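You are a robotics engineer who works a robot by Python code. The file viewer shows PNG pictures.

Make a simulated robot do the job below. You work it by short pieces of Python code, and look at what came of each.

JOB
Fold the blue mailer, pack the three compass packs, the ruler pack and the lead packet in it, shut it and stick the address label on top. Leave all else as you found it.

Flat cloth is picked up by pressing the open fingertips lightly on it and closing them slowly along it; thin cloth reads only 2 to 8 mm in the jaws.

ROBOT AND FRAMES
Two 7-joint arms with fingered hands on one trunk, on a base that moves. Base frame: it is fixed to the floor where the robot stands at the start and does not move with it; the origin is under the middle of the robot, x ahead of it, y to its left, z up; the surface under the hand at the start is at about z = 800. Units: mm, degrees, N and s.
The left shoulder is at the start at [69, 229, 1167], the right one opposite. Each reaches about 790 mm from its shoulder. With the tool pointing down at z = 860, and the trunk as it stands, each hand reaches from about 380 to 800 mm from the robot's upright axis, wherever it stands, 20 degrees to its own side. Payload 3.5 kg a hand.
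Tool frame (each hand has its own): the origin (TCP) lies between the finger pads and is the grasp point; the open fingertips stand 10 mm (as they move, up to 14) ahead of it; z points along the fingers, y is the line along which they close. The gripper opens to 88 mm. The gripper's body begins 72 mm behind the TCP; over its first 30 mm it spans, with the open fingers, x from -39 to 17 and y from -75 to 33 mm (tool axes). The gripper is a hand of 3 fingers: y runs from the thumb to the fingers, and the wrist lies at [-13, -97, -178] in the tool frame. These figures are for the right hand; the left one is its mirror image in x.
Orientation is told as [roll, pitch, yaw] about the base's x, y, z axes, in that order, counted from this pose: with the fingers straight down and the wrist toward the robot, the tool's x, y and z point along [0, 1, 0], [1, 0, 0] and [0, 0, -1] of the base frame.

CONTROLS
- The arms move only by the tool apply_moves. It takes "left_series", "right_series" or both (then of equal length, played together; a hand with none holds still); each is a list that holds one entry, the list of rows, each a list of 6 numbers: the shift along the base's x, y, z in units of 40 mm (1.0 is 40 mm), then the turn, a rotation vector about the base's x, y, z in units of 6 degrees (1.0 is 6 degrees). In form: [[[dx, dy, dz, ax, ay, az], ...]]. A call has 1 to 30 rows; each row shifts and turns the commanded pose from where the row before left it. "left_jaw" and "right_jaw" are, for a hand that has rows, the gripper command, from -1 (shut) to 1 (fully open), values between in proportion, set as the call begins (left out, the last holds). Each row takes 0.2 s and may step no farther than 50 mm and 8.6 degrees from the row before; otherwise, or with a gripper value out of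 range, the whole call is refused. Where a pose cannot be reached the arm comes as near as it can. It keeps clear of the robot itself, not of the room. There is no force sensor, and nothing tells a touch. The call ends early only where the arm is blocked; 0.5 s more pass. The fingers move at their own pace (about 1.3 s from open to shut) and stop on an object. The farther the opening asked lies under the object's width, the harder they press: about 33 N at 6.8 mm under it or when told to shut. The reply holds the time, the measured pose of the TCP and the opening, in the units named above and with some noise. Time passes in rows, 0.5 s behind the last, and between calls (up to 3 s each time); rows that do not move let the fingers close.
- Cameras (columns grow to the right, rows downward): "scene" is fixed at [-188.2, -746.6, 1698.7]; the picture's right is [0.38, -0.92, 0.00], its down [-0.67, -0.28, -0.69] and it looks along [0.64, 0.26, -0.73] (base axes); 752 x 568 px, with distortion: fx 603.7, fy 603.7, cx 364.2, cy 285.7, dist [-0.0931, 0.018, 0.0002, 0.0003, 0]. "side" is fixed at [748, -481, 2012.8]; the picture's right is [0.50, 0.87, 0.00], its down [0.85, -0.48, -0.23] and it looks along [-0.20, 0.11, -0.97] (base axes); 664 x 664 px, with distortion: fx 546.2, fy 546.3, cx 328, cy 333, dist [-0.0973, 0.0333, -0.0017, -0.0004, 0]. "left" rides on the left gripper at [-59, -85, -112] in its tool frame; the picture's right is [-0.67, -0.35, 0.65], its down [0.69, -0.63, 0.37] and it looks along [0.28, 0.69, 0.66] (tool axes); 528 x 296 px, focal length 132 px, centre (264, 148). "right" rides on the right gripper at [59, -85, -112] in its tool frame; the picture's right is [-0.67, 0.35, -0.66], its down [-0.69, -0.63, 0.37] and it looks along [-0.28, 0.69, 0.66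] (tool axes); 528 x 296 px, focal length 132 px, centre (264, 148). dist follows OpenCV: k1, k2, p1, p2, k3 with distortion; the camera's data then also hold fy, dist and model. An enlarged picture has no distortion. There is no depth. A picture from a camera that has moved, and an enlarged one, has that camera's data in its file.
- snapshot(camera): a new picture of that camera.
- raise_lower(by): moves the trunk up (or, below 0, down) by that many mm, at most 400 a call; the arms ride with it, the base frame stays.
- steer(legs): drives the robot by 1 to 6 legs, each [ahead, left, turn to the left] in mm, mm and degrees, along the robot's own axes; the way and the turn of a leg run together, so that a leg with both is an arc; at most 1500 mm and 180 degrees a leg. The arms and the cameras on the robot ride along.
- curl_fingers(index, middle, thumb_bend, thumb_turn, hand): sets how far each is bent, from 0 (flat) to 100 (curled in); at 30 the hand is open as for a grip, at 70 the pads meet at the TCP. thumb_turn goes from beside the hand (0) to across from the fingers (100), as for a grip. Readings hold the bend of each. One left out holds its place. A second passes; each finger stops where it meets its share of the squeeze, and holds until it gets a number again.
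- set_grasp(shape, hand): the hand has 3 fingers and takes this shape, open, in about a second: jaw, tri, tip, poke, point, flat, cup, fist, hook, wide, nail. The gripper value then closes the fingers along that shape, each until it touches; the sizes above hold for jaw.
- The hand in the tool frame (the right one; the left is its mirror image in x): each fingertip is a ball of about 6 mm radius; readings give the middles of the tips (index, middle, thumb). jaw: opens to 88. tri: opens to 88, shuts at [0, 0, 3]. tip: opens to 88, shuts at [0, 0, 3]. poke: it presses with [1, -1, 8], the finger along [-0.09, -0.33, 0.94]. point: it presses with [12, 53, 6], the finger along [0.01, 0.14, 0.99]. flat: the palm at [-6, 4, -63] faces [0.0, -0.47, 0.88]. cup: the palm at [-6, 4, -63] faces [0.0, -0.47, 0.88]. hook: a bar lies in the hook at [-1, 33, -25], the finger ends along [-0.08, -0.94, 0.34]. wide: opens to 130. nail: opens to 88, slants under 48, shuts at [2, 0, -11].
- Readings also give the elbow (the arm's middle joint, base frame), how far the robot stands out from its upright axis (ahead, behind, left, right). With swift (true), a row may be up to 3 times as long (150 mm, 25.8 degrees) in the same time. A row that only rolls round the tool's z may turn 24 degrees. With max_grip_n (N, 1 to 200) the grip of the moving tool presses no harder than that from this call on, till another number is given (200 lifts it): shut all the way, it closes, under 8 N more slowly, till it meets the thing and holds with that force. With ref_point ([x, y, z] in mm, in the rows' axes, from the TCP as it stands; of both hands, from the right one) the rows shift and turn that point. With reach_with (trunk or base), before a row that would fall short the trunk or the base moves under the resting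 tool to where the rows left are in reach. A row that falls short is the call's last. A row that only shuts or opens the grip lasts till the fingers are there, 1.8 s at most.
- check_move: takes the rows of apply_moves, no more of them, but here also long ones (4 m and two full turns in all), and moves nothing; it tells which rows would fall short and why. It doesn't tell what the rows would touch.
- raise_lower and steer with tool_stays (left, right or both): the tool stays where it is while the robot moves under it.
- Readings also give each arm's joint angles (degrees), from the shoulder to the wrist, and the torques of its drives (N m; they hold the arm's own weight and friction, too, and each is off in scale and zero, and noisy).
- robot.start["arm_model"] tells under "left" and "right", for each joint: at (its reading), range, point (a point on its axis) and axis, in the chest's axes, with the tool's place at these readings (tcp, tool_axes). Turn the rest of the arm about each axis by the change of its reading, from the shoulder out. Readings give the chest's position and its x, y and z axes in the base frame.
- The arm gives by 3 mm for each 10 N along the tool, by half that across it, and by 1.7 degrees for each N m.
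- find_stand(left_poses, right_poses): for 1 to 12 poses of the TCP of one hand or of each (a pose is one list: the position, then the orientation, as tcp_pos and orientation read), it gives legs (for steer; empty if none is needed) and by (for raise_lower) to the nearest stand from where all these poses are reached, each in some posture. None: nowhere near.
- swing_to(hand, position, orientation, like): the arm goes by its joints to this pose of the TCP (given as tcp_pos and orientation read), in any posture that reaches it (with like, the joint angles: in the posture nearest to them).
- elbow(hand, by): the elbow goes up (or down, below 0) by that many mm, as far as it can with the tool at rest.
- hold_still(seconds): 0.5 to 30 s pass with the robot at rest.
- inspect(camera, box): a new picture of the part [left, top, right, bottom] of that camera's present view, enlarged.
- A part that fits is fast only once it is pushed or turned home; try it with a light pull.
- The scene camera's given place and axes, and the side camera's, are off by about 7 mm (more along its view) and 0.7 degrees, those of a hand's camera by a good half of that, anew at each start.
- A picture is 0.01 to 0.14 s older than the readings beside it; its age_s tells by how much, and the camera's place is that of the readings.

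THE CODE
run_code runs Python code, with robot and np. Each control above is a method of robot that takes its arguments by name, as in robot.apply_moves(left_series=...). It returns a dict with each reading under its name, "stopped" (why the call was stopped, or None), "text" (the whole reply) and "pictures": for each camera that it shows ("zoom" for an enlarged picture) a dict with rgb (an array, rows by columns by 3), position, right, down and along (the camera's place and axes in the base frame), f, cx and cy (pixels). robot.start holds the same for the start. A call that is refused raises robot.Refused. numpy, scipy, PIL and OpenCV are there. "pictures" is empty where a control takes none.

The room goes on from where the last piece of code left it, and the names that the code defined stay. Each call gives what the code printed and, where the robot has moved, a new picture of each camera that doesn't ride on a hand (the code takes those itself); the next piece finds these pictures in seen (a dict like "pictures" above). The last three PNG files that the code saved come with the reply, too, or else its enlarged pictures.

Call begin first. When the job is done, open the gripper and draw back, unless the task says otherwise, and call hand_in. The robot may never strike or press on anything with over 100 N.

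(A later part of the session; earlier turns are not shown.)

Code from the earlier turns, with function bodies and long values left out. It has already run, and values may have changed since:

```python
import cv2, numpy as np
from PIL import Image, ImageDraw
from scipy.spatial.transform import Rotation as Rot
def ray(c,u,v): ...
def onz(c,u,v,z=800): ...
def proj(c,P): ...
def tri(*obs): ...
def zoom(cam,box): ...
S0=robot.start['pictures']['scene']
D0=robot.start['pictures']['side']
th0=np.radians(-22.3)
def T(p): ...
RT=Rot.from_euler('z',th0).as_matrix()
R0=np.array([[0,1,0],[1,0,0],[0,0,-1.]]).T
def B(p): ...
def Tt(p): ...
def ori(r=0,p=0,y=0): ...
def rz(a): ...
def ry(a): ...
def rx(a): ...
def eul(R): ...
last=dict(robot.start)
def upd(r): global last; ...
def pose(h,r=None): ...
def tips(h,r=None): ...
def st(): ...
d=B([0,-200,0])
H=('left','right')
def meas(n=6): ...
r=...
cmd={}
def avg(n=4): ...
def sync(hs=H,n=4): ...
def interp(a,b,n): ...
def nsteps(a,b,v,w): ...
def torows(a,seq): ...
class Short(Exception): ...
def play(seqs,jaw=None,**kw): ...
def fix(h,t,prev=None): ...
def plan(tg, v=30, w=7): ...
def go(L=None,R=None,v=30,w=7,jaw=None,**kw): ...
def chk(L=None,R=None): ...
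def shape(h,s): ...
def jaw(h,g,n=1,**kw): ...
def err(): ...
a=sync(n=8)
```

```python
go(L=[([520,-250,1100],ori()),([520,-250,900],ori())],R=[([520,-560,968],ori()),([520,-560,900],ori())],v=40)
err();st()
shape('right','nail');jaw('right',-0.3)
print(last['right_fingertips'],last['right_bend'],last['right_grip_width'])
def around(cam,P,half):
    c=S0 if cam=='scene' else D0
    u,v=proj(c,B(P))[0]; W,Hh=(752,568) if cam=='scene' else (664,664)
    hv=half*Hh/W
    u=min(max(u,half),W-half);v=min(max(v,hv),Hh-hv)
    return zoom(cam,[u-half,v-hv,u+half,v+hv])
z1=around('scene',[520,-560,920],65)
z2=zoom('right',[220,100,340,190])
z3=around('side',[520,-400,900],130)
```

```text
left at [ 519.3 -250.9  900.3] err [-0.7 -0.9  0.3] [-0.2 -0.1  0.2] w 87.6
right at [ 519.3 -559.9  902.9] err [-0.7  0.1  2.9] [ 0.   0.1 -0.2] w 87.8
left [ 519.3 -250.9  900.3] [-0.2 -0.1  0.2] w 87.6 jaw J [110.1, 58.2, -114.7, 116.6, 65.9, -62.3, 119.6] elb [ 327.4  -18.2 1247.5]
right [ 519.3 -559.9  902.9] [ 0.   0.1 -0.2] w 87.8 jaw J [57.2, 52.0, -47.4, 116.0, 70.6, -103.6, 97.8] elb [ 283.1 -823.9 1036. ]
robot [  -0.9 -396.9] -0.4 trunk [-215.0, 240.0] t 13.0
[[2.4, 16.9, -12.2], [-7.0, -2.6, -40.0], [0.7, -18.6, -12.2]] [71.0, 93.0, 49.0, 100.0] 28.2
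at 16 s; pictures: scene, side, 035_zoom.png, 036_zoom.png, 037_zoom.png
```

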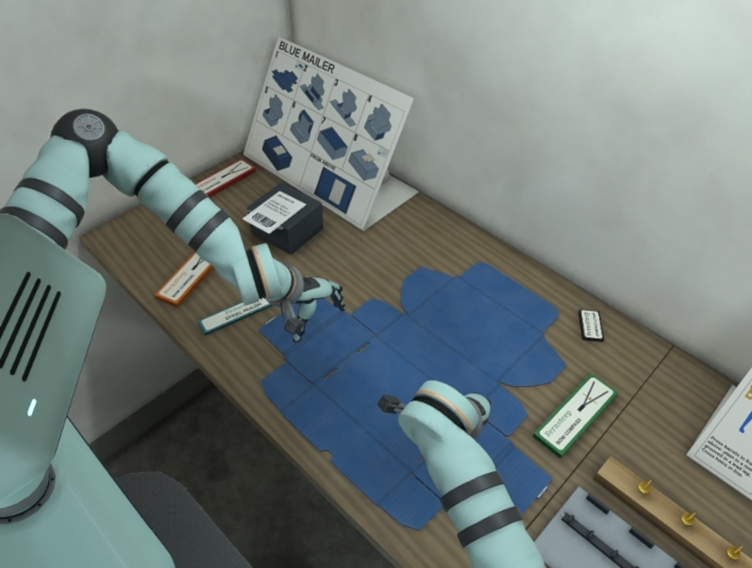

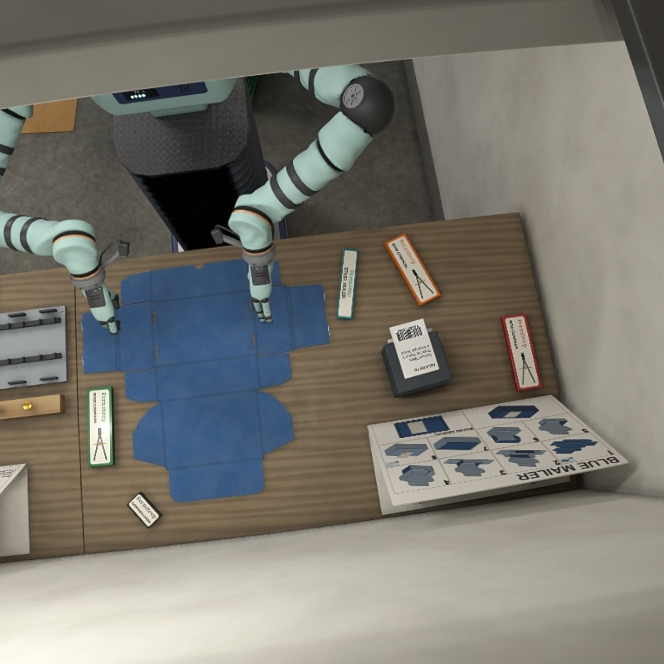

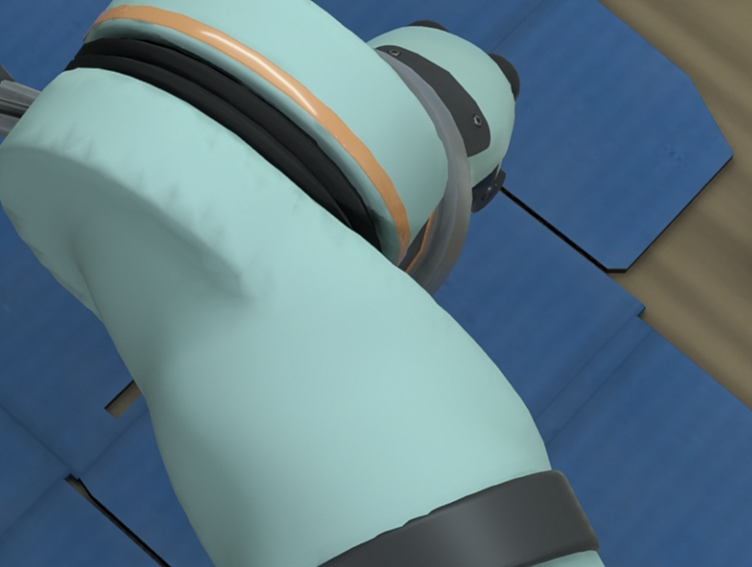

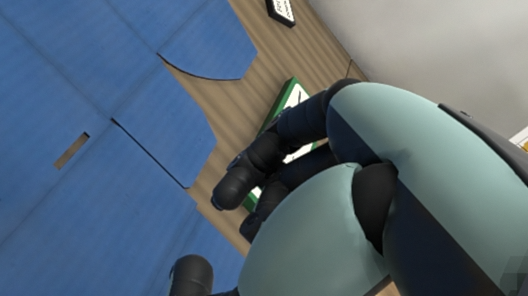

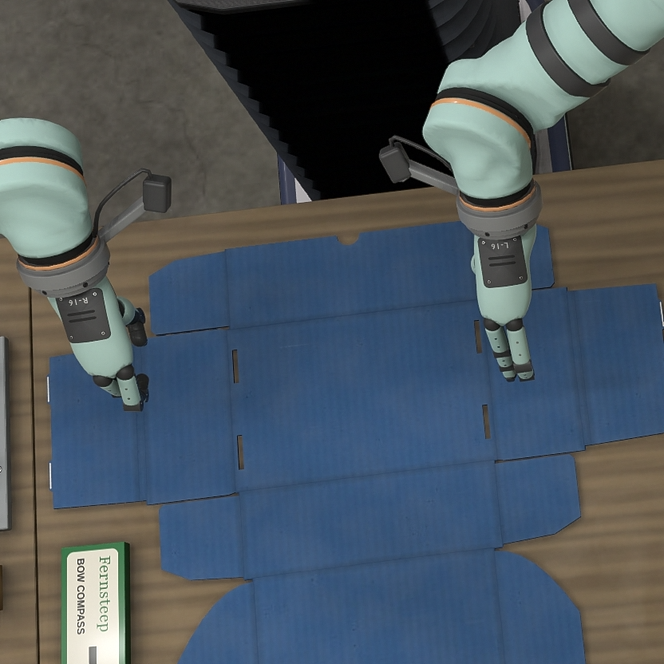

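```python
shape('right','jaw')
def ortho(c,x0,x1,y0,y1,z=800,s=1.0):
    xs=x1-(np.arange(int((x1-x0)*s))+.5)/s; ys=y1-(np.arange(int((y1-y0)*s))+.5)/s
    X,Y=np.meshgrid(xs,ys,indexing='ij')
    P=np.stack([X,Y,np.full_like(X,z)],-1).reshape(-1,3)@RT.T
    uv=proj(c,P); dz=(P-c['position'])@np.array(c['along']); uv[dz<5]=-100
    uv=uv.reshape(*X.shape,2).astype(np.float32)
    return cv2.remap(c['rgb'],uv[...,0],uv[...,1],cv2.INTER_LINEAR)
views=[]
def handview(h):
    a=avg(3)
    for box in ([0,0,264,148],[0,148,264,296],[132,0,396,148],[60,74,324,222]):
        z=zoom(h,box)
        views.append(dict(h=h,c=z,pose=a[h][:2],last=pose(h)))
go(L=[([430,-130,1000],ori())],R=[([400,-800,980],ori())],v=40)
zs=zoom('side',[60,240,350,530]); zc=zoom('scene',[245,255,585,555])
for Lp,Rp in [(([520,-200,930],ori()),([520,-600,930],ori())),
              (([560,-240,960],ori(0,0,-50)),([560,-560,960],ori(0,0,50))),
              (([620,-260,900],ori(0,0,-80)),([620,-540,900],ori(0,0,80))),
              (([640,-220,950],ori(0,0,25)),([640,-580,950],ori(0,0,-25))),
              (([480,-260,900],ori(0,-20,-15)),([480,-540,900],ori(0,-20,15)))]:
    go(L=[Lp],R=[Rp],v=40);err()
    handview('left');handview('right')
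Image.fromarray(ortho(zs,340,980,-720,-80)).save('a.png')
Image.fromarray(np.hstack([ortho(views[i]['c'],340,980,-720,-80,s=.6) for i in (3,7,11)])).save('b.png')
st()
```

```text
left at [ 516.3 -197.4  929.3] err [-3.7  2.6 -0.7] [0.  0.  0.1] w 87.6
right at [ 520.2 -599.   931.6] err [0.2 1.  1.6] [-0.2  0.2 -0.1] w 85.3
left at [ 558.4 -239.6  960.4] err [-1.6  0.4  0.4] [-0.4  0.   0.1] w 87.6
right at [ 558.4 -560.2  960. ] err [-1.6 -0.2  0. ] [ 0.1 -0.2 -0. ] w 85.3
left at [ 618.1 -260.9  901.2] err [-1.9 -0.9  1.2] [0.1 0.1 0.3] w 87.6
right at [ 618.  -542.5  900.3] err [-2.  -2.5  0.3] [ 0.1 -0.2  0.1] w 85.3
left at [ 638.4 -219.1  950.3] err [-1.6  0.9  0.3] [-0.2 -0.1  0.1] w 87.6
right at [ 638.5 -580.5  950.6] err [-1.5 -0.5  0.6] [-0.4 -0.1  0.1] w 85.3
left at [ 477.9 -261.2  902. ] err [-2.1 -1.2  2. ] [0.  0.1 0.3] w 87.6
right at [ 477.2 -540.2  902.1] err [-2.8 -0.2  2.1] [-0.2 -0.4 -0.2] w 85.3
left [ 477.1 -261.3  903.3] [  0.  -19.9 -14.7] w 87.6 jaw J [107.3, 63.0, -122.3, 134.5, 25.6, -72.4, 141.1] elb [ 315.     6.5 1226.1]
right [ 477.9 -540.4  901.8] [ -0.3 -20.1  14.8] w 85.3 jaw J [44.6, 58.6, -49.2, 133.8, 37.9, -83.3, 90.4] elb [ 230.9 -860.8 1011.9]
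robot [  -0.9 -396.9] -0.4 trunk [-215.0, 240.0] t 47.2
at 47 s; pictures: scene, side, a.png, b.png
```

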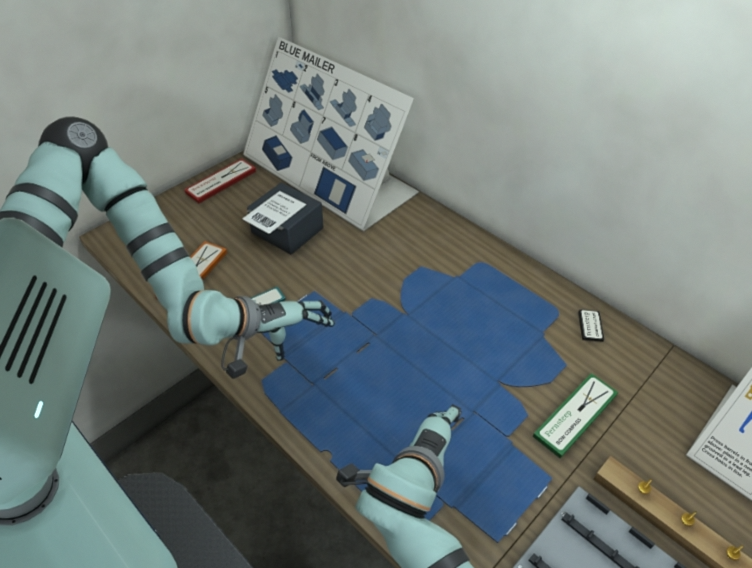

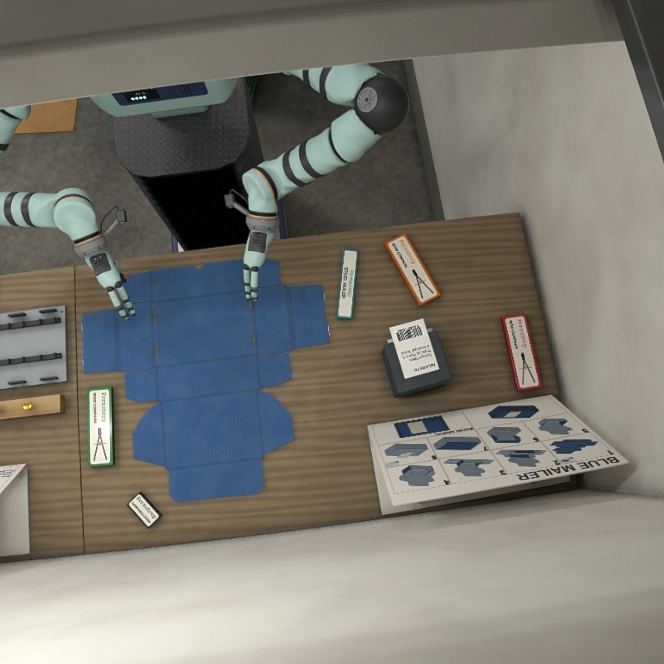

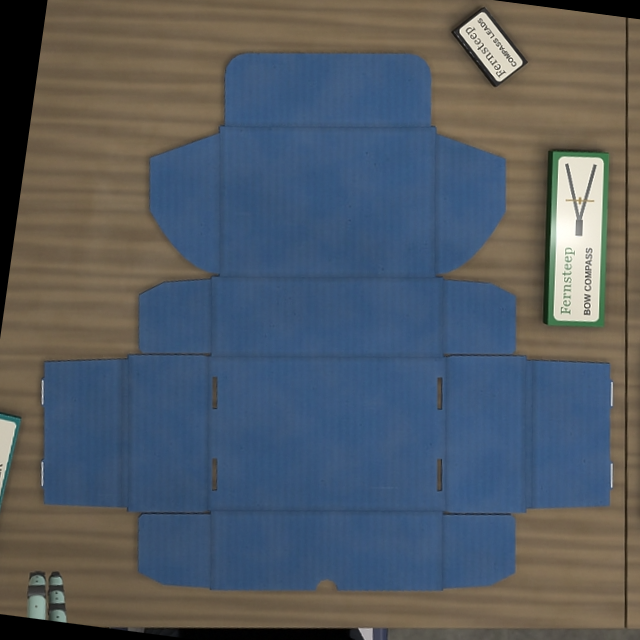

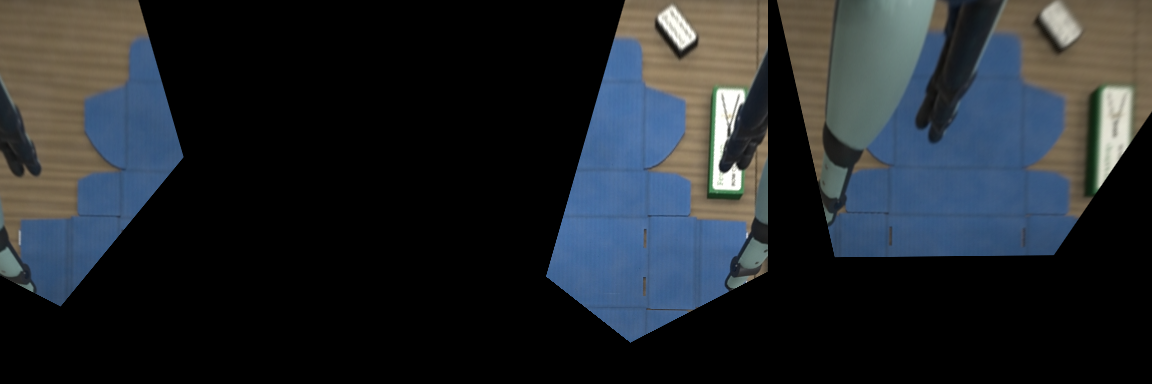

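```python
from scipy.optimize import least_squares
fp=[(214,393),(214,474),(439,393),(439,474),(326,582),(150,157),(505,157),(139,294),(516,294),(45,361),(44,503),(610,362),(610,505),(136,512),(518,513),(222,130),(435,130),(212,276),(444,277),(136,355),(519,355),(139,574),(515,575),(230,58),(426,58)]
FP=np.array([[980-r-.5,-80-c-.5,800] for c,r in fp])
def feat(im):
    im=im.astype(np.float32)+4; return cv2.GaussianBlur(np.log(im[...,2]/im[...,0]),(0,0),1.5)
def match(c,P,ref,Pref=None,hw=16,sr=24,z=800,s=2):
    Pref=P if Pref is None else Pref
    t=ortho(ref,Pref[0]-hw,Pref[0]+hw,Pref[1]-hw,Pref[1]+hw,Pref[2],s)
    o=ortho(c,P[0]-hw-sr,P[0]+hw+sr,P[1]-hw-sr,P[1]+hw+sr,z,s)
    m=cv2.matchTemplate(feat(o),feat(t),cv2.TM_CCOEFF_NORMED)
    i,j=np.unravel_index(m.argmax(),m.shape)
    if min(i,j)==0 or max(i,j)==m.shape[0]-1: return None
    if (o[i:i+t.shape[0],j:j+t.shape[1]].sum(-1)==0).any(): return None
    di=.5*(m[i-1,j]-m[i+1,j])/(m[i-1,j]-2*m[i,j]+m[i+1,j]);dj=.5*(m[i,j-1]-m[i,j+1])/(m[i,j-1]-2*m[i,j]+m[i,j+1])
    Q=np.array([P[0]+sr-(i+di)/s,P[1]+sr-(j+dj)/s,z])
    return m[i,j],Q
obs=[]
for k,P in enumerate(FP):
    obs.append(('side',None,k,ray(zs,*proj(zs,B(P))[0])))
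    m=match(zc,P,zs)
    if m and m[0]>.85: obs.append(('scene',None,k,ray(zc,*proj(zc,B(m[1]))[0])))
    for vi,v in enumerate(views):
        m=match(v['c'],P,zs)
        if m and m[0]>.9:
            c=v['c'];u,w=proj(c,B(m[1]))[0]
            d=np.array([(u-c['cx'])/c['f'],(w-c['cy'])/c['f'],1]);
            obs.append((v['h'],vi,k,d/np.linalg.norm(d)))
from collections import Counter
print(Counter(o[0] for o in obs))
# nominal mounts
MNT={}
for h in H:
    Ms=[];ts=[]
    for v in views:
        if v['h']!=h: continue
        c=v['c'];p,R=v['last'];C=RT.T@np.array([c['right'],c['down'],c['along']]).T
        Ms.append(R.T@C);ts.append(R.T@(Tt(c['position'])-p))
    MNT[h]=(np.mean(ts,0),Rot.from_matrix(Ms).mean().as_matrix());print(h,np.mean(ts,0),np.std(ts,0))
ci=dict(side=0,scene=1,left=2,right=3)
def rays_of(x):
    out=[]
    dRs=[Rot.from_rotvec(np.radians(x[6*i+3:6*i+6])).as_matrix() for i in range(4)]
    for cam,vi,k,d in obs:
        i=ci[cam];dt=x[6*i:6*i+3];dR=dRs[i]
        if vi is None: o=Tt(d[0])+dt;dd=dR@Tt(d[1])
        else:
            p,R=views[vi]['pose'];o=p+R@(MNT[cam][0]+dt);dd=R@dR@MNT[cam][1]@d
        out.append((o,dd,k))
    return out
def res(x):
    zt=x[24];Ps=x[25:].reshape(-1,2);r=[]
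    for o,d,k in rays_of(x):
        q=np.array([*Ps[k],zt])-o; r+=list(np.cross(q,d)/0.8)
    pr=np.array([5]*3+[.5]*3+[5]*3+[.5]*3+[3]*3+[.3]*3+[3]*3+[.3]*3)
    return np.r_[r,x[:24]/pr]
x0=np.r_[np.zeros(24),805,FP[:,:2].ravel()]
sol=least_squares(res,x0,loss='soft_l1');x=sol.x
np.set_printoptions(precision=2)
print(x[:24].reshape(4,6),x[24]);rr=np.linalg.norm(res(x)[:-24].reshape(-1,3),axis=1)*.8
for cam in ci: print(cam,np.percentile([a for a,o in zip(rr,obs) if o[0]==cam],[50,90,100]))
print(np.c_[x[25:].reshape(-1,2),x[25:].reshape(-1,2)-FP[:,:2]])
np.set_printoptions(precision=1)
```

```text
Counter({'right': 140, 'left': 80, 'side': 25, 'scene': 22})
left [ -59.5  -86.2 -112.1] [0.8 1.  0.9]
right [  60.   -85.1 -112.5] [0.6 1.4 0.6]
[[-2.59  1.65  3.87  0.09  0.04 -0.2 ]
 [-0.99 -3.32  0.15 -0.48  0.44  0.04]
 [-3.06  1.86 -7.67  0.11 -0.6  -0.05]
 [-0.88 -2.91 -9.7  -0.03  0.18 -0.38]] 804.5164729348782
side [0.34 0.61 0.85]
scene [0.25 0.39 0.54]
left [0.7  1.53 2.12]
right [ 0.57  1.23 15.91]
[[ 582.12 -289.66   -4.38    4.84]
 [ 502.08 -289.66   -3.42    4.84]
 [ 581.67 -514.23   -4.83    5.27]
 [ 500.88 -514.02   -4.62    5.48]
 [ 393.6  -400.86   -3.9     5.64]
 [ 819.02 -226.77   -3.48    3.73]
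 [ 817.87 -581.32   -4.63    4.18]
 [ 681.72 -215.25   -3.78    4.25]
 [ 681.28 -591.73   -4.22    4.77]
 [ 614.9  -120.85   -3.6     4.65]
 [ 473.54 -119.54   -2.96    4.96]
 [ 612.42 -685.55   -5.08    4.95]
 [ 469.83 -685.22   -4.67    5.28]
 [ 464.34 -211.4    -3.16    5.1 ]
 [ 461.79 -593.14   -4.71    5.36]
 [ 845.44 -299.15   -4.06    3.35]
 [ 844.4  -511.48   -5.1     4.02]
 [ 699.35 -287.7    -4.15    4.8 ]
 [ 698.13 -520.82   -4.37    3.68]
 [ 620.43 -212.05   -4.07    4.45]
 [ 619.52 -594.37   -4.98    5.13]
 [ 402.16 -214.16   -3.34    5.34]
 [ 399.96 -589.83   -4.54    5.67]
 [ 917.61 -307.08   -3.89    3.42]
 [ 917.56 -502.67   -3.94    3.83]]
at 47 s; pictures: none, as the robot has not moved
```

```python
AM=robot.start['arm_model']
def fk(h,q):
    m=AM[h];Rm=np.eye(3);t=np.zeros(3);pts=[];axs=[]
    for i in range(7):
        a=np.array(m['axis'][i]);a=a/np.linalg.norm(a);p=np.array(m['point'][i])
        pts.append(Rm@p+t);axs.append(Rm@a)
        Ri=Rot.from_rotvec(a*np.radians(q[i]-m['at'][i])).as_matrix()
        t=t+Rm@(p-Ri@p);Rm=Rm@Ri
    return Rm@np.array(m['tcp'])+t,Rm@np.array(m['tool_axes']).T,np.array(pts),np.array(axs)
def fkT(h,q=None,r=None):
    r=r or last;q=r[h+'_joint angles'] if q is None else q
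    C=RT.T@np.array(r['chest axes']).T;c=Tt(r['chest position'])
    p,R,pts,axs=fk(h,q);return C@p+c,C@R,pts@C.T+c,axs@C.T
def force(h,tau0,r=None):
    r=r or last;p,R,pts,axs=fkT(h,None,r);J=np.cross(axs,p-pts)/1000
    return np.linalg.lstsq(J,-(np.array(r[h+'_joint torques'])-tau0),rcond=None)[0]
for h in H: print(fkT(h)[0],pose(h)[0])
go(L=[([440,-150,900],ori())],R=[([440,-650,900],ori())])
for h in H: shape(h,'poke');print(last[h+'_fingertips'],last[h+'_bend'])
go(L=[[430,-150,830]],R=[[430,-650,830]],v=20)
sync(n=6);print(cmd['left'][0],cmd['right'][0])
go(L=[[430,-150,822]],R=[[430,-650,822]],v=3)
tau={h:np.array(last[h+'_joint torques']) for h in H}
act=list(H)
for z in np.arange(820,796,-1.5):
    play({h:[(np.r_[cmd[h][0][:2],z],cmd[h][1])] for h in act})
    s=f'{z}'
    for h in list(act):
        F=force(h,tau[h]);s+=f' | {h} z {pose(h)[0][2]:.1f} fk {fkT(h)[0][2]:.1f} tip {tips(h)[0][2]:.1f} F {F}'
        if F[2]>7: act.remove(h)
    print(s)
    if not act: break
print(last['left_fingertips'],last['right_fingertips'])
```

```text
[ 475.6 -258.9  903.3] [ 477.1 -261.3  903.3]
[ 475.4 -538.7  901.8] [ 477.9 -540.4  901.8]
[[-0.8, 4.5, 3.5], [7.5, -3.5, -34.1], [-8.8, 1.9, -33.6]] [67.0, 89.0, 100.0, 94.0]
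[[1.3, 6.1, 4.4], [-7.6, -1.5, -37.6], [10.4, 2.3, -31.5]] [65.0, 91.0, 100.0, 92.0]
[ 427.8 -149.4  828.3] [ 426.8 -649.2  831.6]
820.0 | left z 822.8 fk 825.6 tip 819.6 F [ 0.7  0.3 -1.4] | right z 821.7 fk 823.6 tip 818.0 F [-0.2 -0.1  0.1]
818.5 | left z 821.3 fk 823.6 tip 818.1 F [-0.2  1.   0.3] | right z 818.6 fk 822.7 tip 814.9 F [-0.6 -0.7  0.7]
817.0 | left z 818.6 fk 822.1 tip 815.4 F [ 1.1 -0.3 -1.6] | right z 817.9 fk 820.4 tip 814.2 F [-2.4 -1.3  1.9]
815.5 | left z 819.5 fk 820.2 tip 816.3 F [-1.1  1.   1.2] | right z 815.2 fk 818.8 tip 811.5 F [-2.6 -2.2  1.7]
814.0 | left z 817.4 fk 819.4 tip 814.2 F [ 0.7 -0.5 -1.4] | right z 814.5 fk 817.2 tip 810.8 F [-1.9 -1.7  1.9]
812.5 | left z 815.2 fk 817.2 tip 812.0 F [ 1.7 -0.7 -3.5] | right z 813.2 fk 815.4 tip 809.5 F [-0.2 -0.6 -0.1]
811.0 | left z 813.9 fk 816.1 tip 810.7 F [-0.6  1.   0.3] | right z 811.3 fk 814.0 tip 807.6 F [-1.4 -1.7  1.3]
809.5 | left z 811.7 fk 814.8 tip 808.5 F [ 0.7  0.2 -1.4] | right z 808.9 fk 812.9 tip 805.2 F [ 0.9  0.3 -0.4]
808.0 | left z 809.9 fk 812.5 tip 806.7 F [-0.5  1.1  0.4] | right z 808.7 fk 812.3 tip 805.0 F [ 0.1 -0.6  3.7]
806.5 | left z 810.2 fk 811.0 tip 807.0 F [-0.3  0.9  0.2] | right z 807.9 fk 811.6 tip 805.6 F [ 1.2 -0.7  5. ]
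805.0 | left z 809.4 fk 809.0 tip 807.4 F [0.8 0.3 2. ] | right z 808.9 fk 809.4 tip 806.9 F [ 0.6 -1.5  7.2]
803.5 | left z 809.9 fk 811.9 tip 807.8 F [ 1.7 -0.3  4.8]
802.0 | left z 809.8 fk 811.8 tip 808.3 F [ 0.1  1.5 12.3]
[[-2.3, -0.9, 1.5], [8.2, -2.9, -39.2], [-4.9, -2.2, -34.5]] [[1.5, -0.2, 2.2], [-7.3, -2.8, -40.7], [5.5, -2.9, -34.5]]
at 65 s; pictures: scene, side
```

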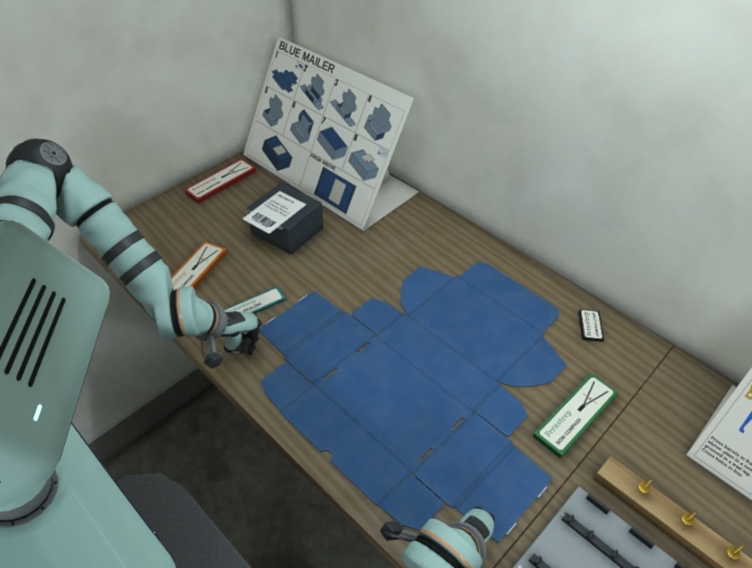

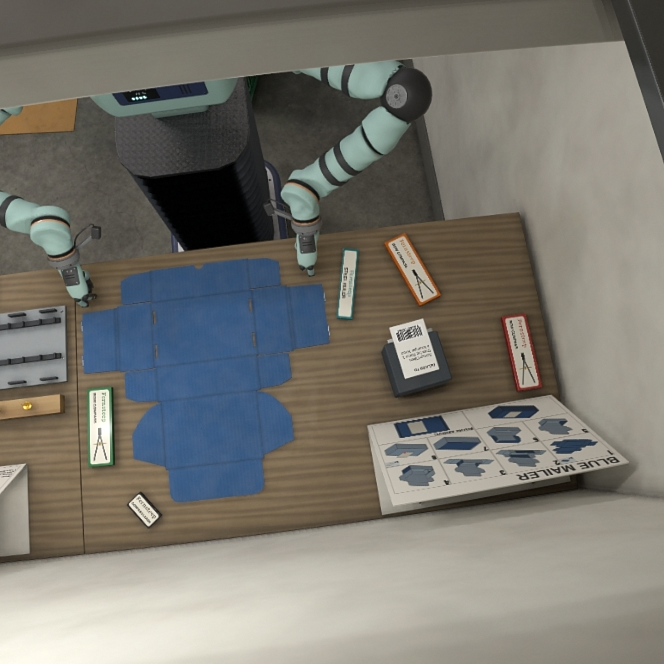

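```python
go(L=[cmd['left'][0]+[0,0,30]],R=[cmd['right'][0]+[0,0,30]],v=10)
def res2(x):
    return np.r_[res(x),(x[24]-802.5)/0.3]
sol=least_squares(res2,x,loss='soft_l1');x=sol.x
np.set_printoptions(precision=2);print(x[:24].reshape(4,6),x[24]);np.set_printoptions(precision=1)
CAL=x[:24].reshape(4,6).copy()
def cal(c,cam,ps=None):
    c=dict(c);i=ci[cam];dt=CAL[i,:3];dR=Rot.from_rotvec(np.radians(CAL[i,3:])).as_matrix()
    if cam in('side','scene'):
        c['position']=np.array(c['position'])+B(dt);Q=RT@dR@RT.T
        for k in('right','down','along'): c[k]=Q@np.array(c[k])
    else:
        p,R=ps or pose(cam)
        c['position']=B(p+R@(MNT[cam][0]+dt));C=RT@R@dR@MNT[cam][1]
        c['right'],c['down'],c['along']=C.T
    return c
Sc=cal(S0,'scene');Dc=cal(D0,'side')
def view(cam,P=None,half=None,box=None,ps=None):
    if box is None:
        c=Sc if cam=='scene' else Dc if cam=='side' else cal(dict(f=132.3,cx=264,cy=148),cam,ps)
        u,v=proj(c,B(P))[0]; W,Hh={'scene':(752,568),'side':(664,664)}.get(cam,(528,296))
        hv=half*Hh/W
        u=min(max(u,half),W-half);v=min(max(v,hv),Hh-hv);box=[u-half,v-hv,u+half,v+hv]
    return cal(zoom(cam,box),cam,ps)
def pj(c,P): return proj(c,np.atleast_2d(np.array(P,float))@RT.T)
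def at(c,u,v,z=802.5): return Tt(onz(c,u,v,z))
def tr(*o):
    p,e=tri(*o);return Tt(p),e
def mark(c,pts=(),lines=(),col=(255,0,0)):
    im=Image.fromarray(c['rgb']).copy();d=ImageDraw.Draw(im)
    for P in pts:
        u,v=pj(c,P)[0];d.ellipse([u-2.5,v-2.5,u+2.5,v+2.5],outline=col)
    for L in lines:
        d.line([tuple(q) for q in pj(c,L)],fill=(255,255,0),width=1)
    return im
def save(*ims,name='v.png',h=None):
    ims=[Image.fromarray(i['rgb']) if isinstance(i,dict) else Image.fromarray(i) if isinstance(i,np.ndarray) else i for i in ims]
    h=h or max(i.height for i in ims)
    ims=[i.resize((int(i.width*h/i.height),h),Image.LANCZOS) if i.height!=h else i for i in ims]
    o=Image.new('RGB',(sum(i.width for i in ims),h));xx=0
    for i in ims:o.paste(i,(xx,0));xx+=i.width
    o.save(name)
for h in H: shape(h,'jaw')
go(L=[([540,-250,850],ori(0,-15,-20))],R=[([540,-520,850],ori(0,-15,40))])
a=sync(n=5)
tp={h:a[h][0]+np.array(last[h+'_fingertips'])@a[h][1].T for h in H}
save(mark(view('side',tp['left'].mean(0),55),tp['left']),mark(view('side',tp['right'].mean(0),55),tp['right']),name='a.png',h=560)
save(mark(view('scene',tp['left'].mean(0),62),tp['left']),mark(view('scene',tp['right'].mean(0),62),tp['right']),name='b.png',h=480)
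save(mark(view('left',a['left'][0],110,ps=a['left'][:2]),tp['left']),mark(view('right',a['right'][0],110,ps=a['right'][:2]),tp['right']),name='c.png')
```

```text
[[-2.3   1.52  2.24  0.09  0.05 -0.2 ]
 [-0.97 -3.3  -1.32 -0.48  0.45  0.04]
 [-3.11  1.78 -6.33  0.12 -0.6  -0.04]
 [-0.88 -3.02 -8.32 -0.02  0.18 -0.38]] 803.084027428236
at 73 s; pictures: scene, side, a.png, b.png, c.png
```

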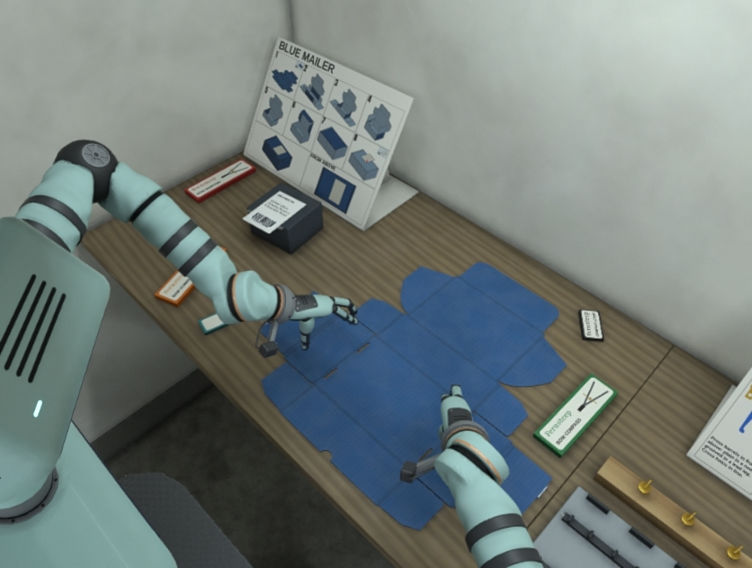

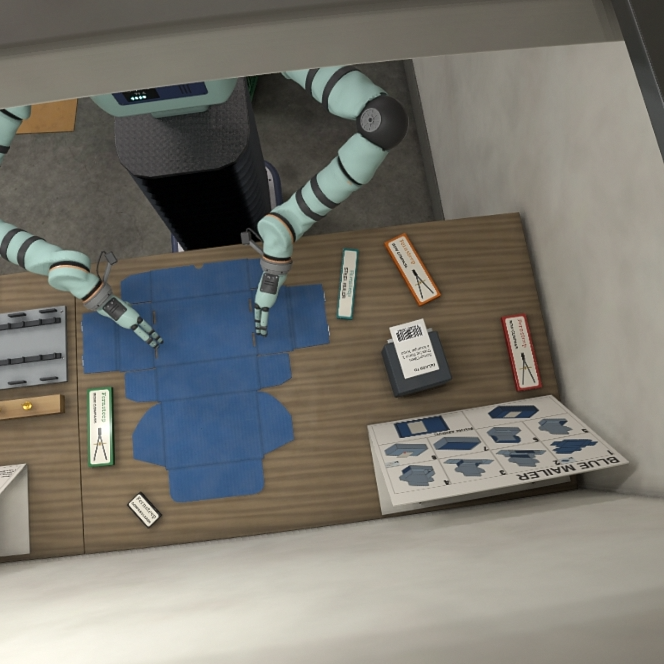

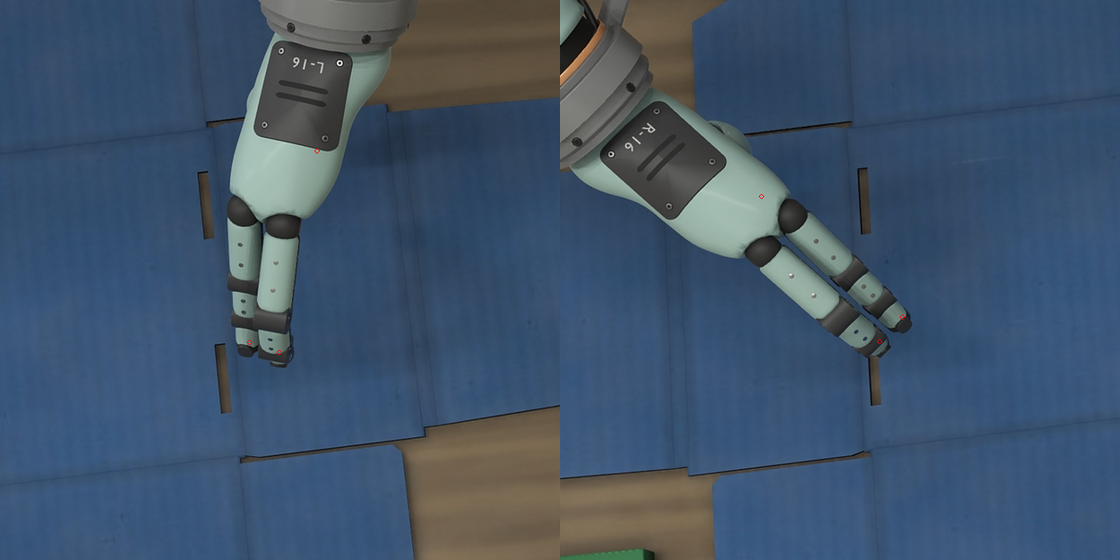

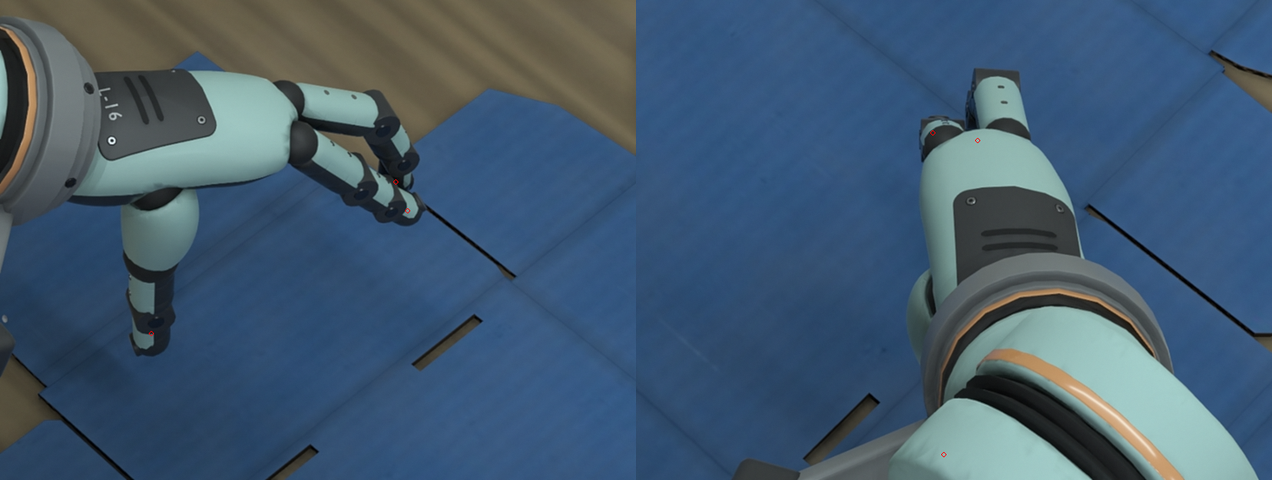

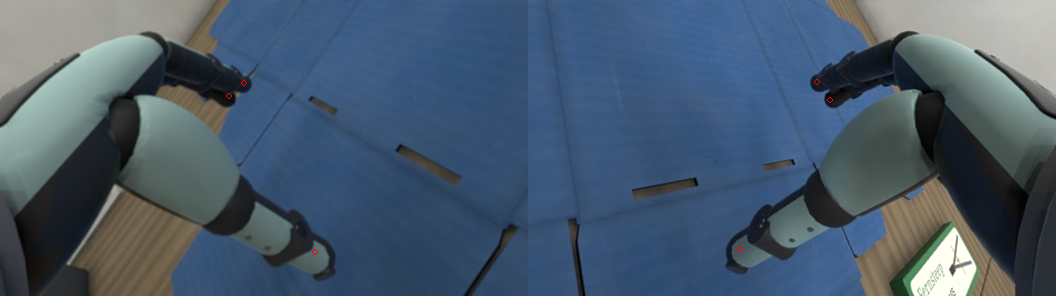

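```python
go(L=[([500,-100,950],ori(0,-15,-20))],R=[([560,-520,980],ori(0,-15,40))])
Rp=ori(80,0,20)
chk(R=[([600,-420,1000],Rp)])
go(R=[([600,-420,1000],Rp)])
ims=[]
def prof():
    a=pose('right');c=view('side',a[0]+a[1]@[0,0,-30],55)
    # resample in tool y-z plane
    s=3;ys=np.arange(-90,90,1/s);zs_=np.arange(-130,25,1/s);Z,Y=np.meshgrid(zs_,ys,indexing='ij')
    P=a[0]+np.stack([0*Y,Y,Z],-1).reshape(-1,3)@a[1].T
    uv=pj(c,P).reshape(*Y.shape,2).astype(np.float32)
    im=Image.fromarray(cv2.remap(c['rgb'],uv[...,0],uv[...,1],cv2.INTER_LINEAR));d=ImageDraw.Draw(im)
    for t in last['right_fingertips']:
        u,v=(t[1]+90)*s,(t[2]+130)*s;d.ellipse([u-2,v-2,u+2,v+2],outline=(255,0,0))
    for y in range(-80,90,20): d.text(((y+90)*s-6,452),str(y),fill=(255,255,0));d.line([((y+90)*s,445),((y+90)*s,450)],fill=(255,255,0))
    for z in range(-120,25,20): d.text((8,(z+130)*s-5),str(z),fill=(255,255,0));d.line([(0,(z+130)*s),(6,(z+130)*s)],fill=(255,255,0))
    print(last['right_shape'],last['right_fingertips'],last['right_bend'],last['right_grip_width'])
    return im
ims.append(prof());jaw('right',-0.8);ims.append(prof())
shape('right','nail');jaw('right',-0.1);ims.append(prof());jaw('right',-0.7);ims.append(prof())
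shape('right','poke');ims.append(prof());shape('right','point');ims.append(prof())
save(*ims[:2],name='a.png');save(*ims[2:4],name='b.png');save(*ims[4:],name='c.png');st()
```

```text
every row is in reach
right fingertips at the last pose, as now bent (base frame): [[447.0, -618.0, 1005.0], [447.0, -620.0, 991.0], [347.0, -616.0, 1000.0]]
jaw [[4.9, 50.4, 1.6], [-9.5, 49.7, 3.4], [0.0, -50.4, 1.2]] [30.0, 30.0, 33.0, 97.0] 86.0
jaw [[5.5, 10.1, 3.3], [-9.8, 10.7, 3.1], [0.2, -10.9, 3.1]] [66.0, 66.0, 66.0, 100.0] 8.3
nail [[0.9, 23.6, -10.8], [-8.3, -2.9, -39.5], [0.6, -23.3, -11.7]] [63.0, 93.0, 40.0, 100.0] 39.1
nail [[2.0, 11.9, -10.1], [-7.8, -3.1, -38.9], [2.2, -12.4, -11.7]] [73.0, 93.0, 50.0, 100.0] 12.0
poke [[0.9, 6.1, 4.3], [-6.8, -3.5, -34.6], [8.4, 0.9, -32.5]] [65.0, 90.0, 100.0, 93.0] 0.0
point [[11.7, 54.1, -1.7], [-8.4, -5.7, -46.1], [16.0, 29.2, -23.2]] [27.0, 98.0, 97.0, 58.0] 0.0
left [498.8 -99.8 949.3] [ -0.2 -15.2 -20. ] w 87.1 jaw J [116.4, 97.1, -128.4, 125.2, 35.2, -23.4, 83.2] elb [ 171.5  107.9 1244.9]
right [ 600.6 -421.9 1000.8] [79.7  0.2 19.7] w 0.0 point J [59.7, 37.5, -38.1, 72.7, 139.0, -48.7, 27.3] elb [ 314.9 -759.7 1005.7]
robot [  -0.9 -396.9] -0.4 trunk [-215.0, 240.0] t 86.8
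at 87 s; pictures: scene, side, a.png, b.png, c.png
```

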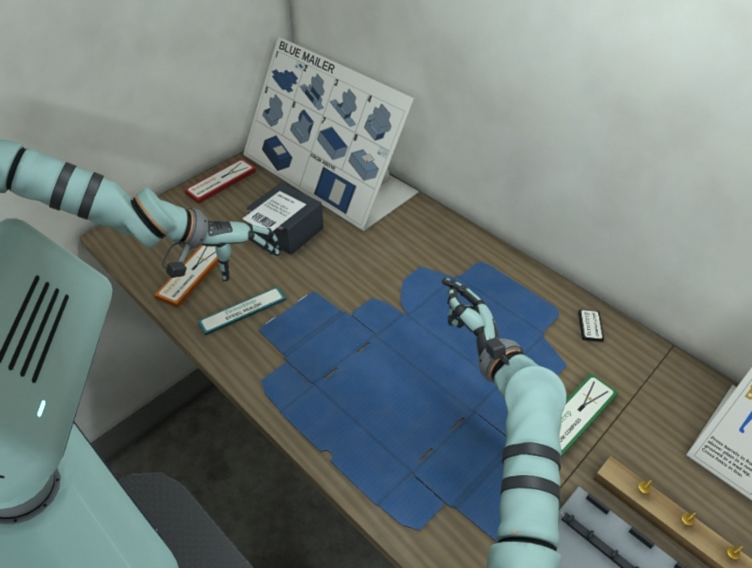

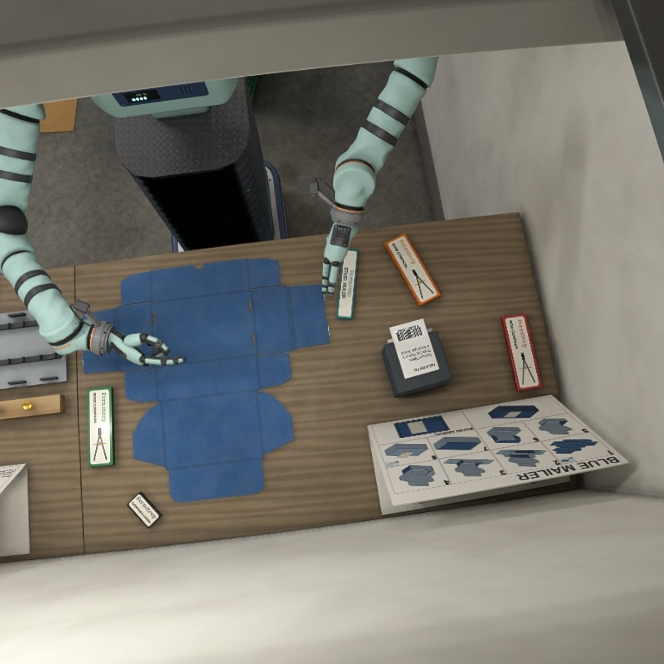

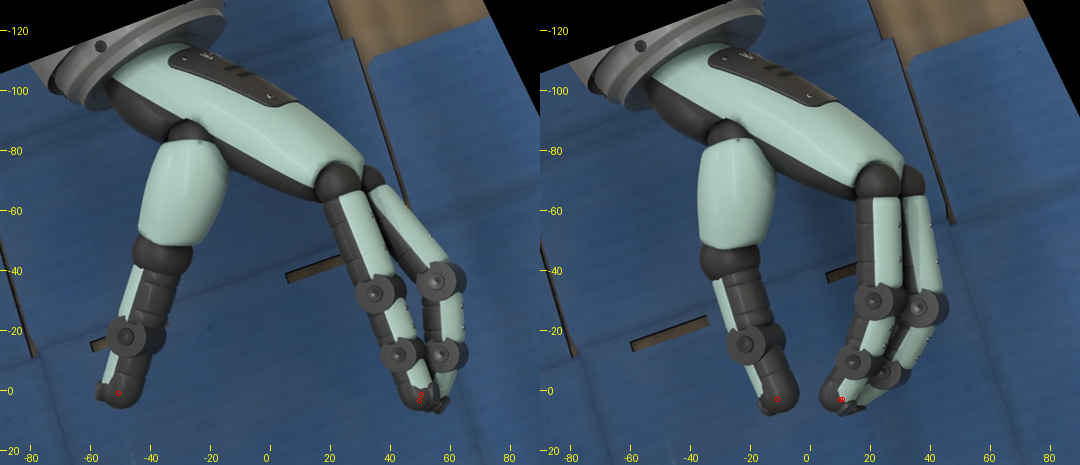

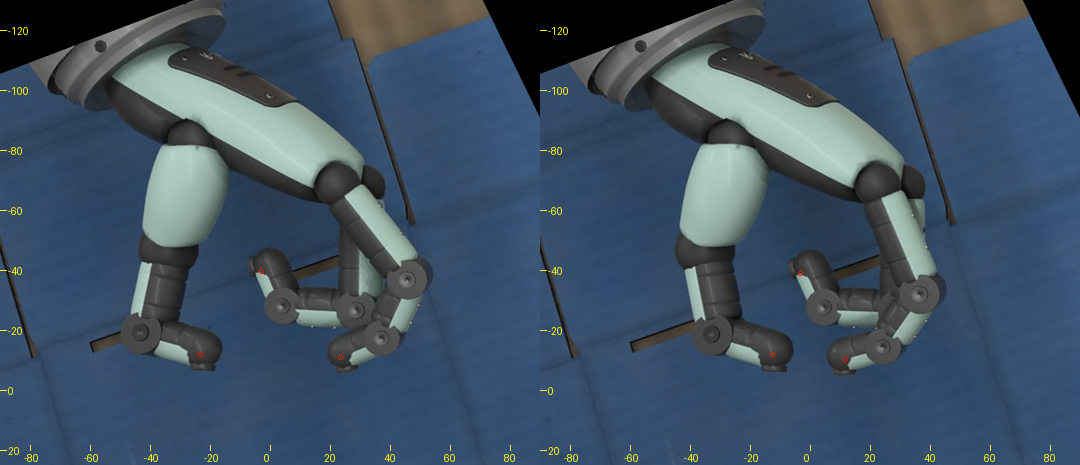

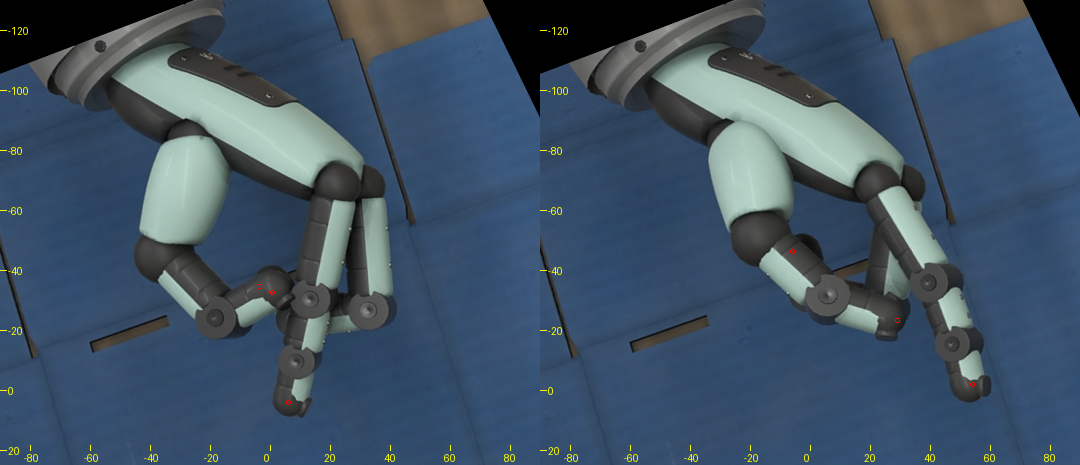

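```python
shape('right','nail');jaw('right',-0.1)
go(R=[([560,-560,950],ori())])
upd(robot.steer(legs=[[-60,0,0]]));sync(n=6)
def curl(h,**k): 
    r=upd(robot.curl_fingers(hand=h,**k));return r
curl('right',index=5)
print(last['right_fingertips'],last['right_bend'])
go(L=[([580,-350,880],ori(0,0,-75))],R=[([395,-470,850],ori())])
jaw('left',0.6)
sync(n=6);st()
def touch(h,zmin,dz=1.0,thr=0.5,fing=(0,1,2),dirn=(0,0,-1),verbose=False):
    f0=np.array(last[h+'_fingertips']);dirn=np.array(dirn,float)
    n=0
    while (cmd[h][0][2]>zmin if dirn[2]==-1 else n<zmin):
        n+=1
        play({h:[(cmd[h][0]+dirn*dz,cmd[h][1])]})
        d=np.linalg.norm(np.array(last[h+'_fingertips'])-f0,axis=1)
        if verbose: print(cmd[h][0],d)
        if max(d[list(fing)])>thr: break
    print(h,'touch cmd',cmd[h][0],'defl',d,'tips z',tips(h)[:,2]);return d
go(L=[[580,-350,818]],v=15)
tauL=np.array(last['left_joint torques'])
touch('left',806,verbose=True)
go(L=[cmd['left'][0]-[0,0,2.5]],v=2);print(force('left',tauL),tips('left'))
```

```text
[[6.8, 58.2, -7.5], [-7.1, -3.4, -39.8], [0.3, -27.1, -10.7]] [26.0, 93.0, 38.0, 100.0]
left [ 580.7 -348.7  881.6] [  0.1   0.  -75.1] w 69.1 jaw J [109.4, 25.6, -136.3, 49.3, -1.4, 50.4, 85.0] elb [ 320.8 -170.5 1190.7]
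right [ 394.5 -469.3  849.6] [-0.1 -0.2  0.1] w 88.9 fingers J [85.7, 45.9, -90.0, 122.0, 67.1, -96.8, 133.7] elb [ 292.1 -752.6 1113.9]
robot [ -60.4 -399.2] -0.3 trunk [-214.0, 241.0] t 105.5
[ 580. -350.  817.] [0. 0. 0.]
[ 580. -350.  816.] [0. 0. 0.]
[ 580. -350.  815.] [0. 0. 0.]
[ 580. -350.  814.] [0. 0. 0.]
[ 580. -350.  813.] [0.  0.6 0. ]
left touch cmd [ 580. -350.  813.] defl [0.  0.6 0. ] tips z [808.1 808.6 808.9]
[-0.8  0.6  9.9] [[ 584.3 -393.5  808.3]
 [ 598.8 -389.8  808.6]
 [ 568.8 -312.3  808.8]]
at 111 s; pictures: scene, side
```

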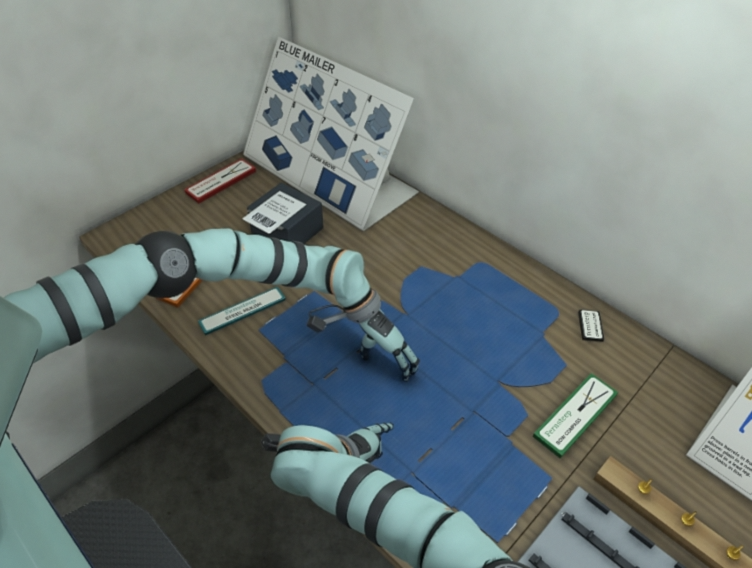

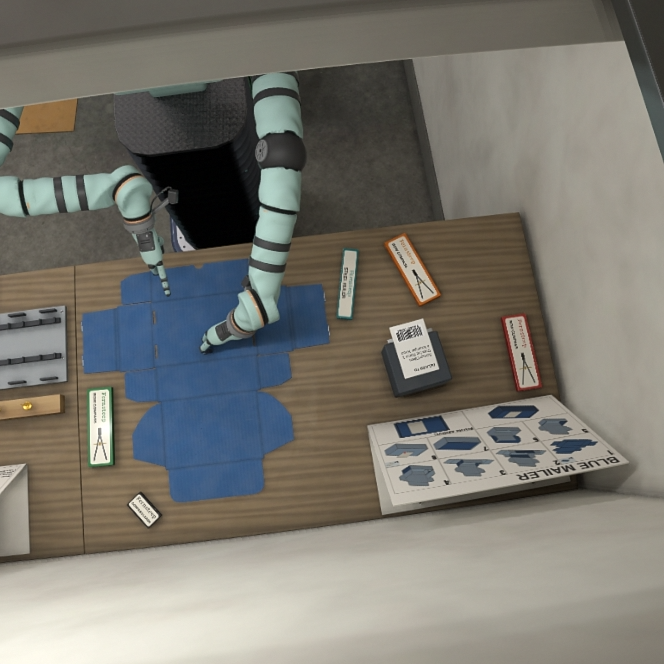

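```python
print(last['right_fingertips'],last['right_bend'])
curl('right',index=0)
print(last['right_fingertips'],last['right_bend'])
go(R=[[400,-470,815]],v=10)
go(R=[[400,-470,802]],v=4)
print(tips('right'))
```

```text
[[9.0, 76.6, -15.6], [-7.1, -3.4, -39.8], [0.3, -27.1, -10.7]] [4.0, 93.0, 39.0, 97.0]
[[10.8, 79.2, -18.5], [-7.1, -3.4, -39.8], [0.3, -27.1, -10.7]] [0.0, 93.0, 39.0, 97.0]
[[ 480.9 -458.7  822.7]
 [ 397.3 -476.5  842.8]
 [ 373.7 -469.2  813.6]]
at 115 s; pictures: scene, side
```

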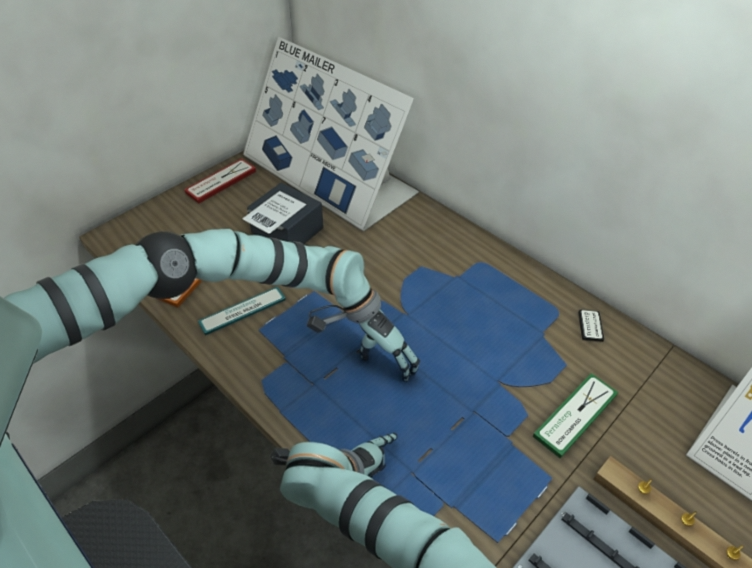

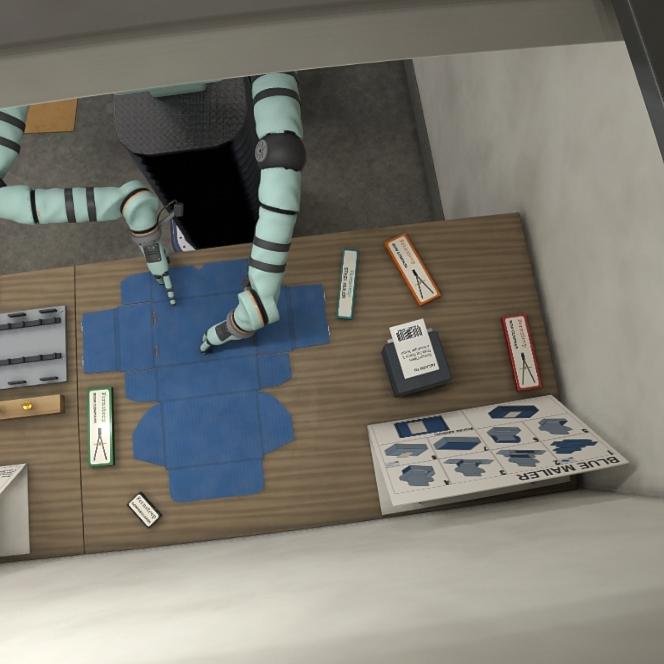

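```python
tauR=np.array(last['right_joint torques'])
touch('right',791,verbose=True,thr=0.4)
print(force('right',tauR))
ims=[view('right',tips('right')[2],44)]
for i in range(7):
    go(R=[cmd['right'][0]+[2,0,0]]);print(tips('right')[2],last['right_fingertips'][2],force('right',tauR))
    if i in(3,6): ims.append(view('right',tips('right')[2],44))
save(*ims)
```

```text
[ 400. -470.  801.] [1.1 0.  0. ]
right touch cmd [ 400. -470.  801.] defl [1.1 0.  0. ] tips z [822.1 841.9 812.7]
[-0.3 -0.7  0.9]
[ 376.1 -469.8  812.5] [0.3, -27.1, -10.7] [-0.9 -1.7  1. ]
[ 376.9 -470.3  812.6] [0.3, -27.1, -10.7] [-0.2  0.2 -0.4]
[ 379.9 -469.3  811.3] [0.3, -27.1, -10.7] [-1.3 -1.6  0.8]
[ 382.8 -470.5  812.8] [0.3, -27.1, -10.7] [ 0.2 -0.6  0.5]
[ 383.9 -469.8  811.1] [0.3, -27.1, -10.7] [-2.1 -2.3  1.5]
[ 386.7 -470.4  813.6] [0.3, -27.1, -10.7] [-1.2 -1.5  0.8]
[ 388.1 -471.1  812.8] [0.3, -27.1, -10.7] [-0.6  0.1 -0.3]
at 119 s; pictures: scene, side, v.png
```

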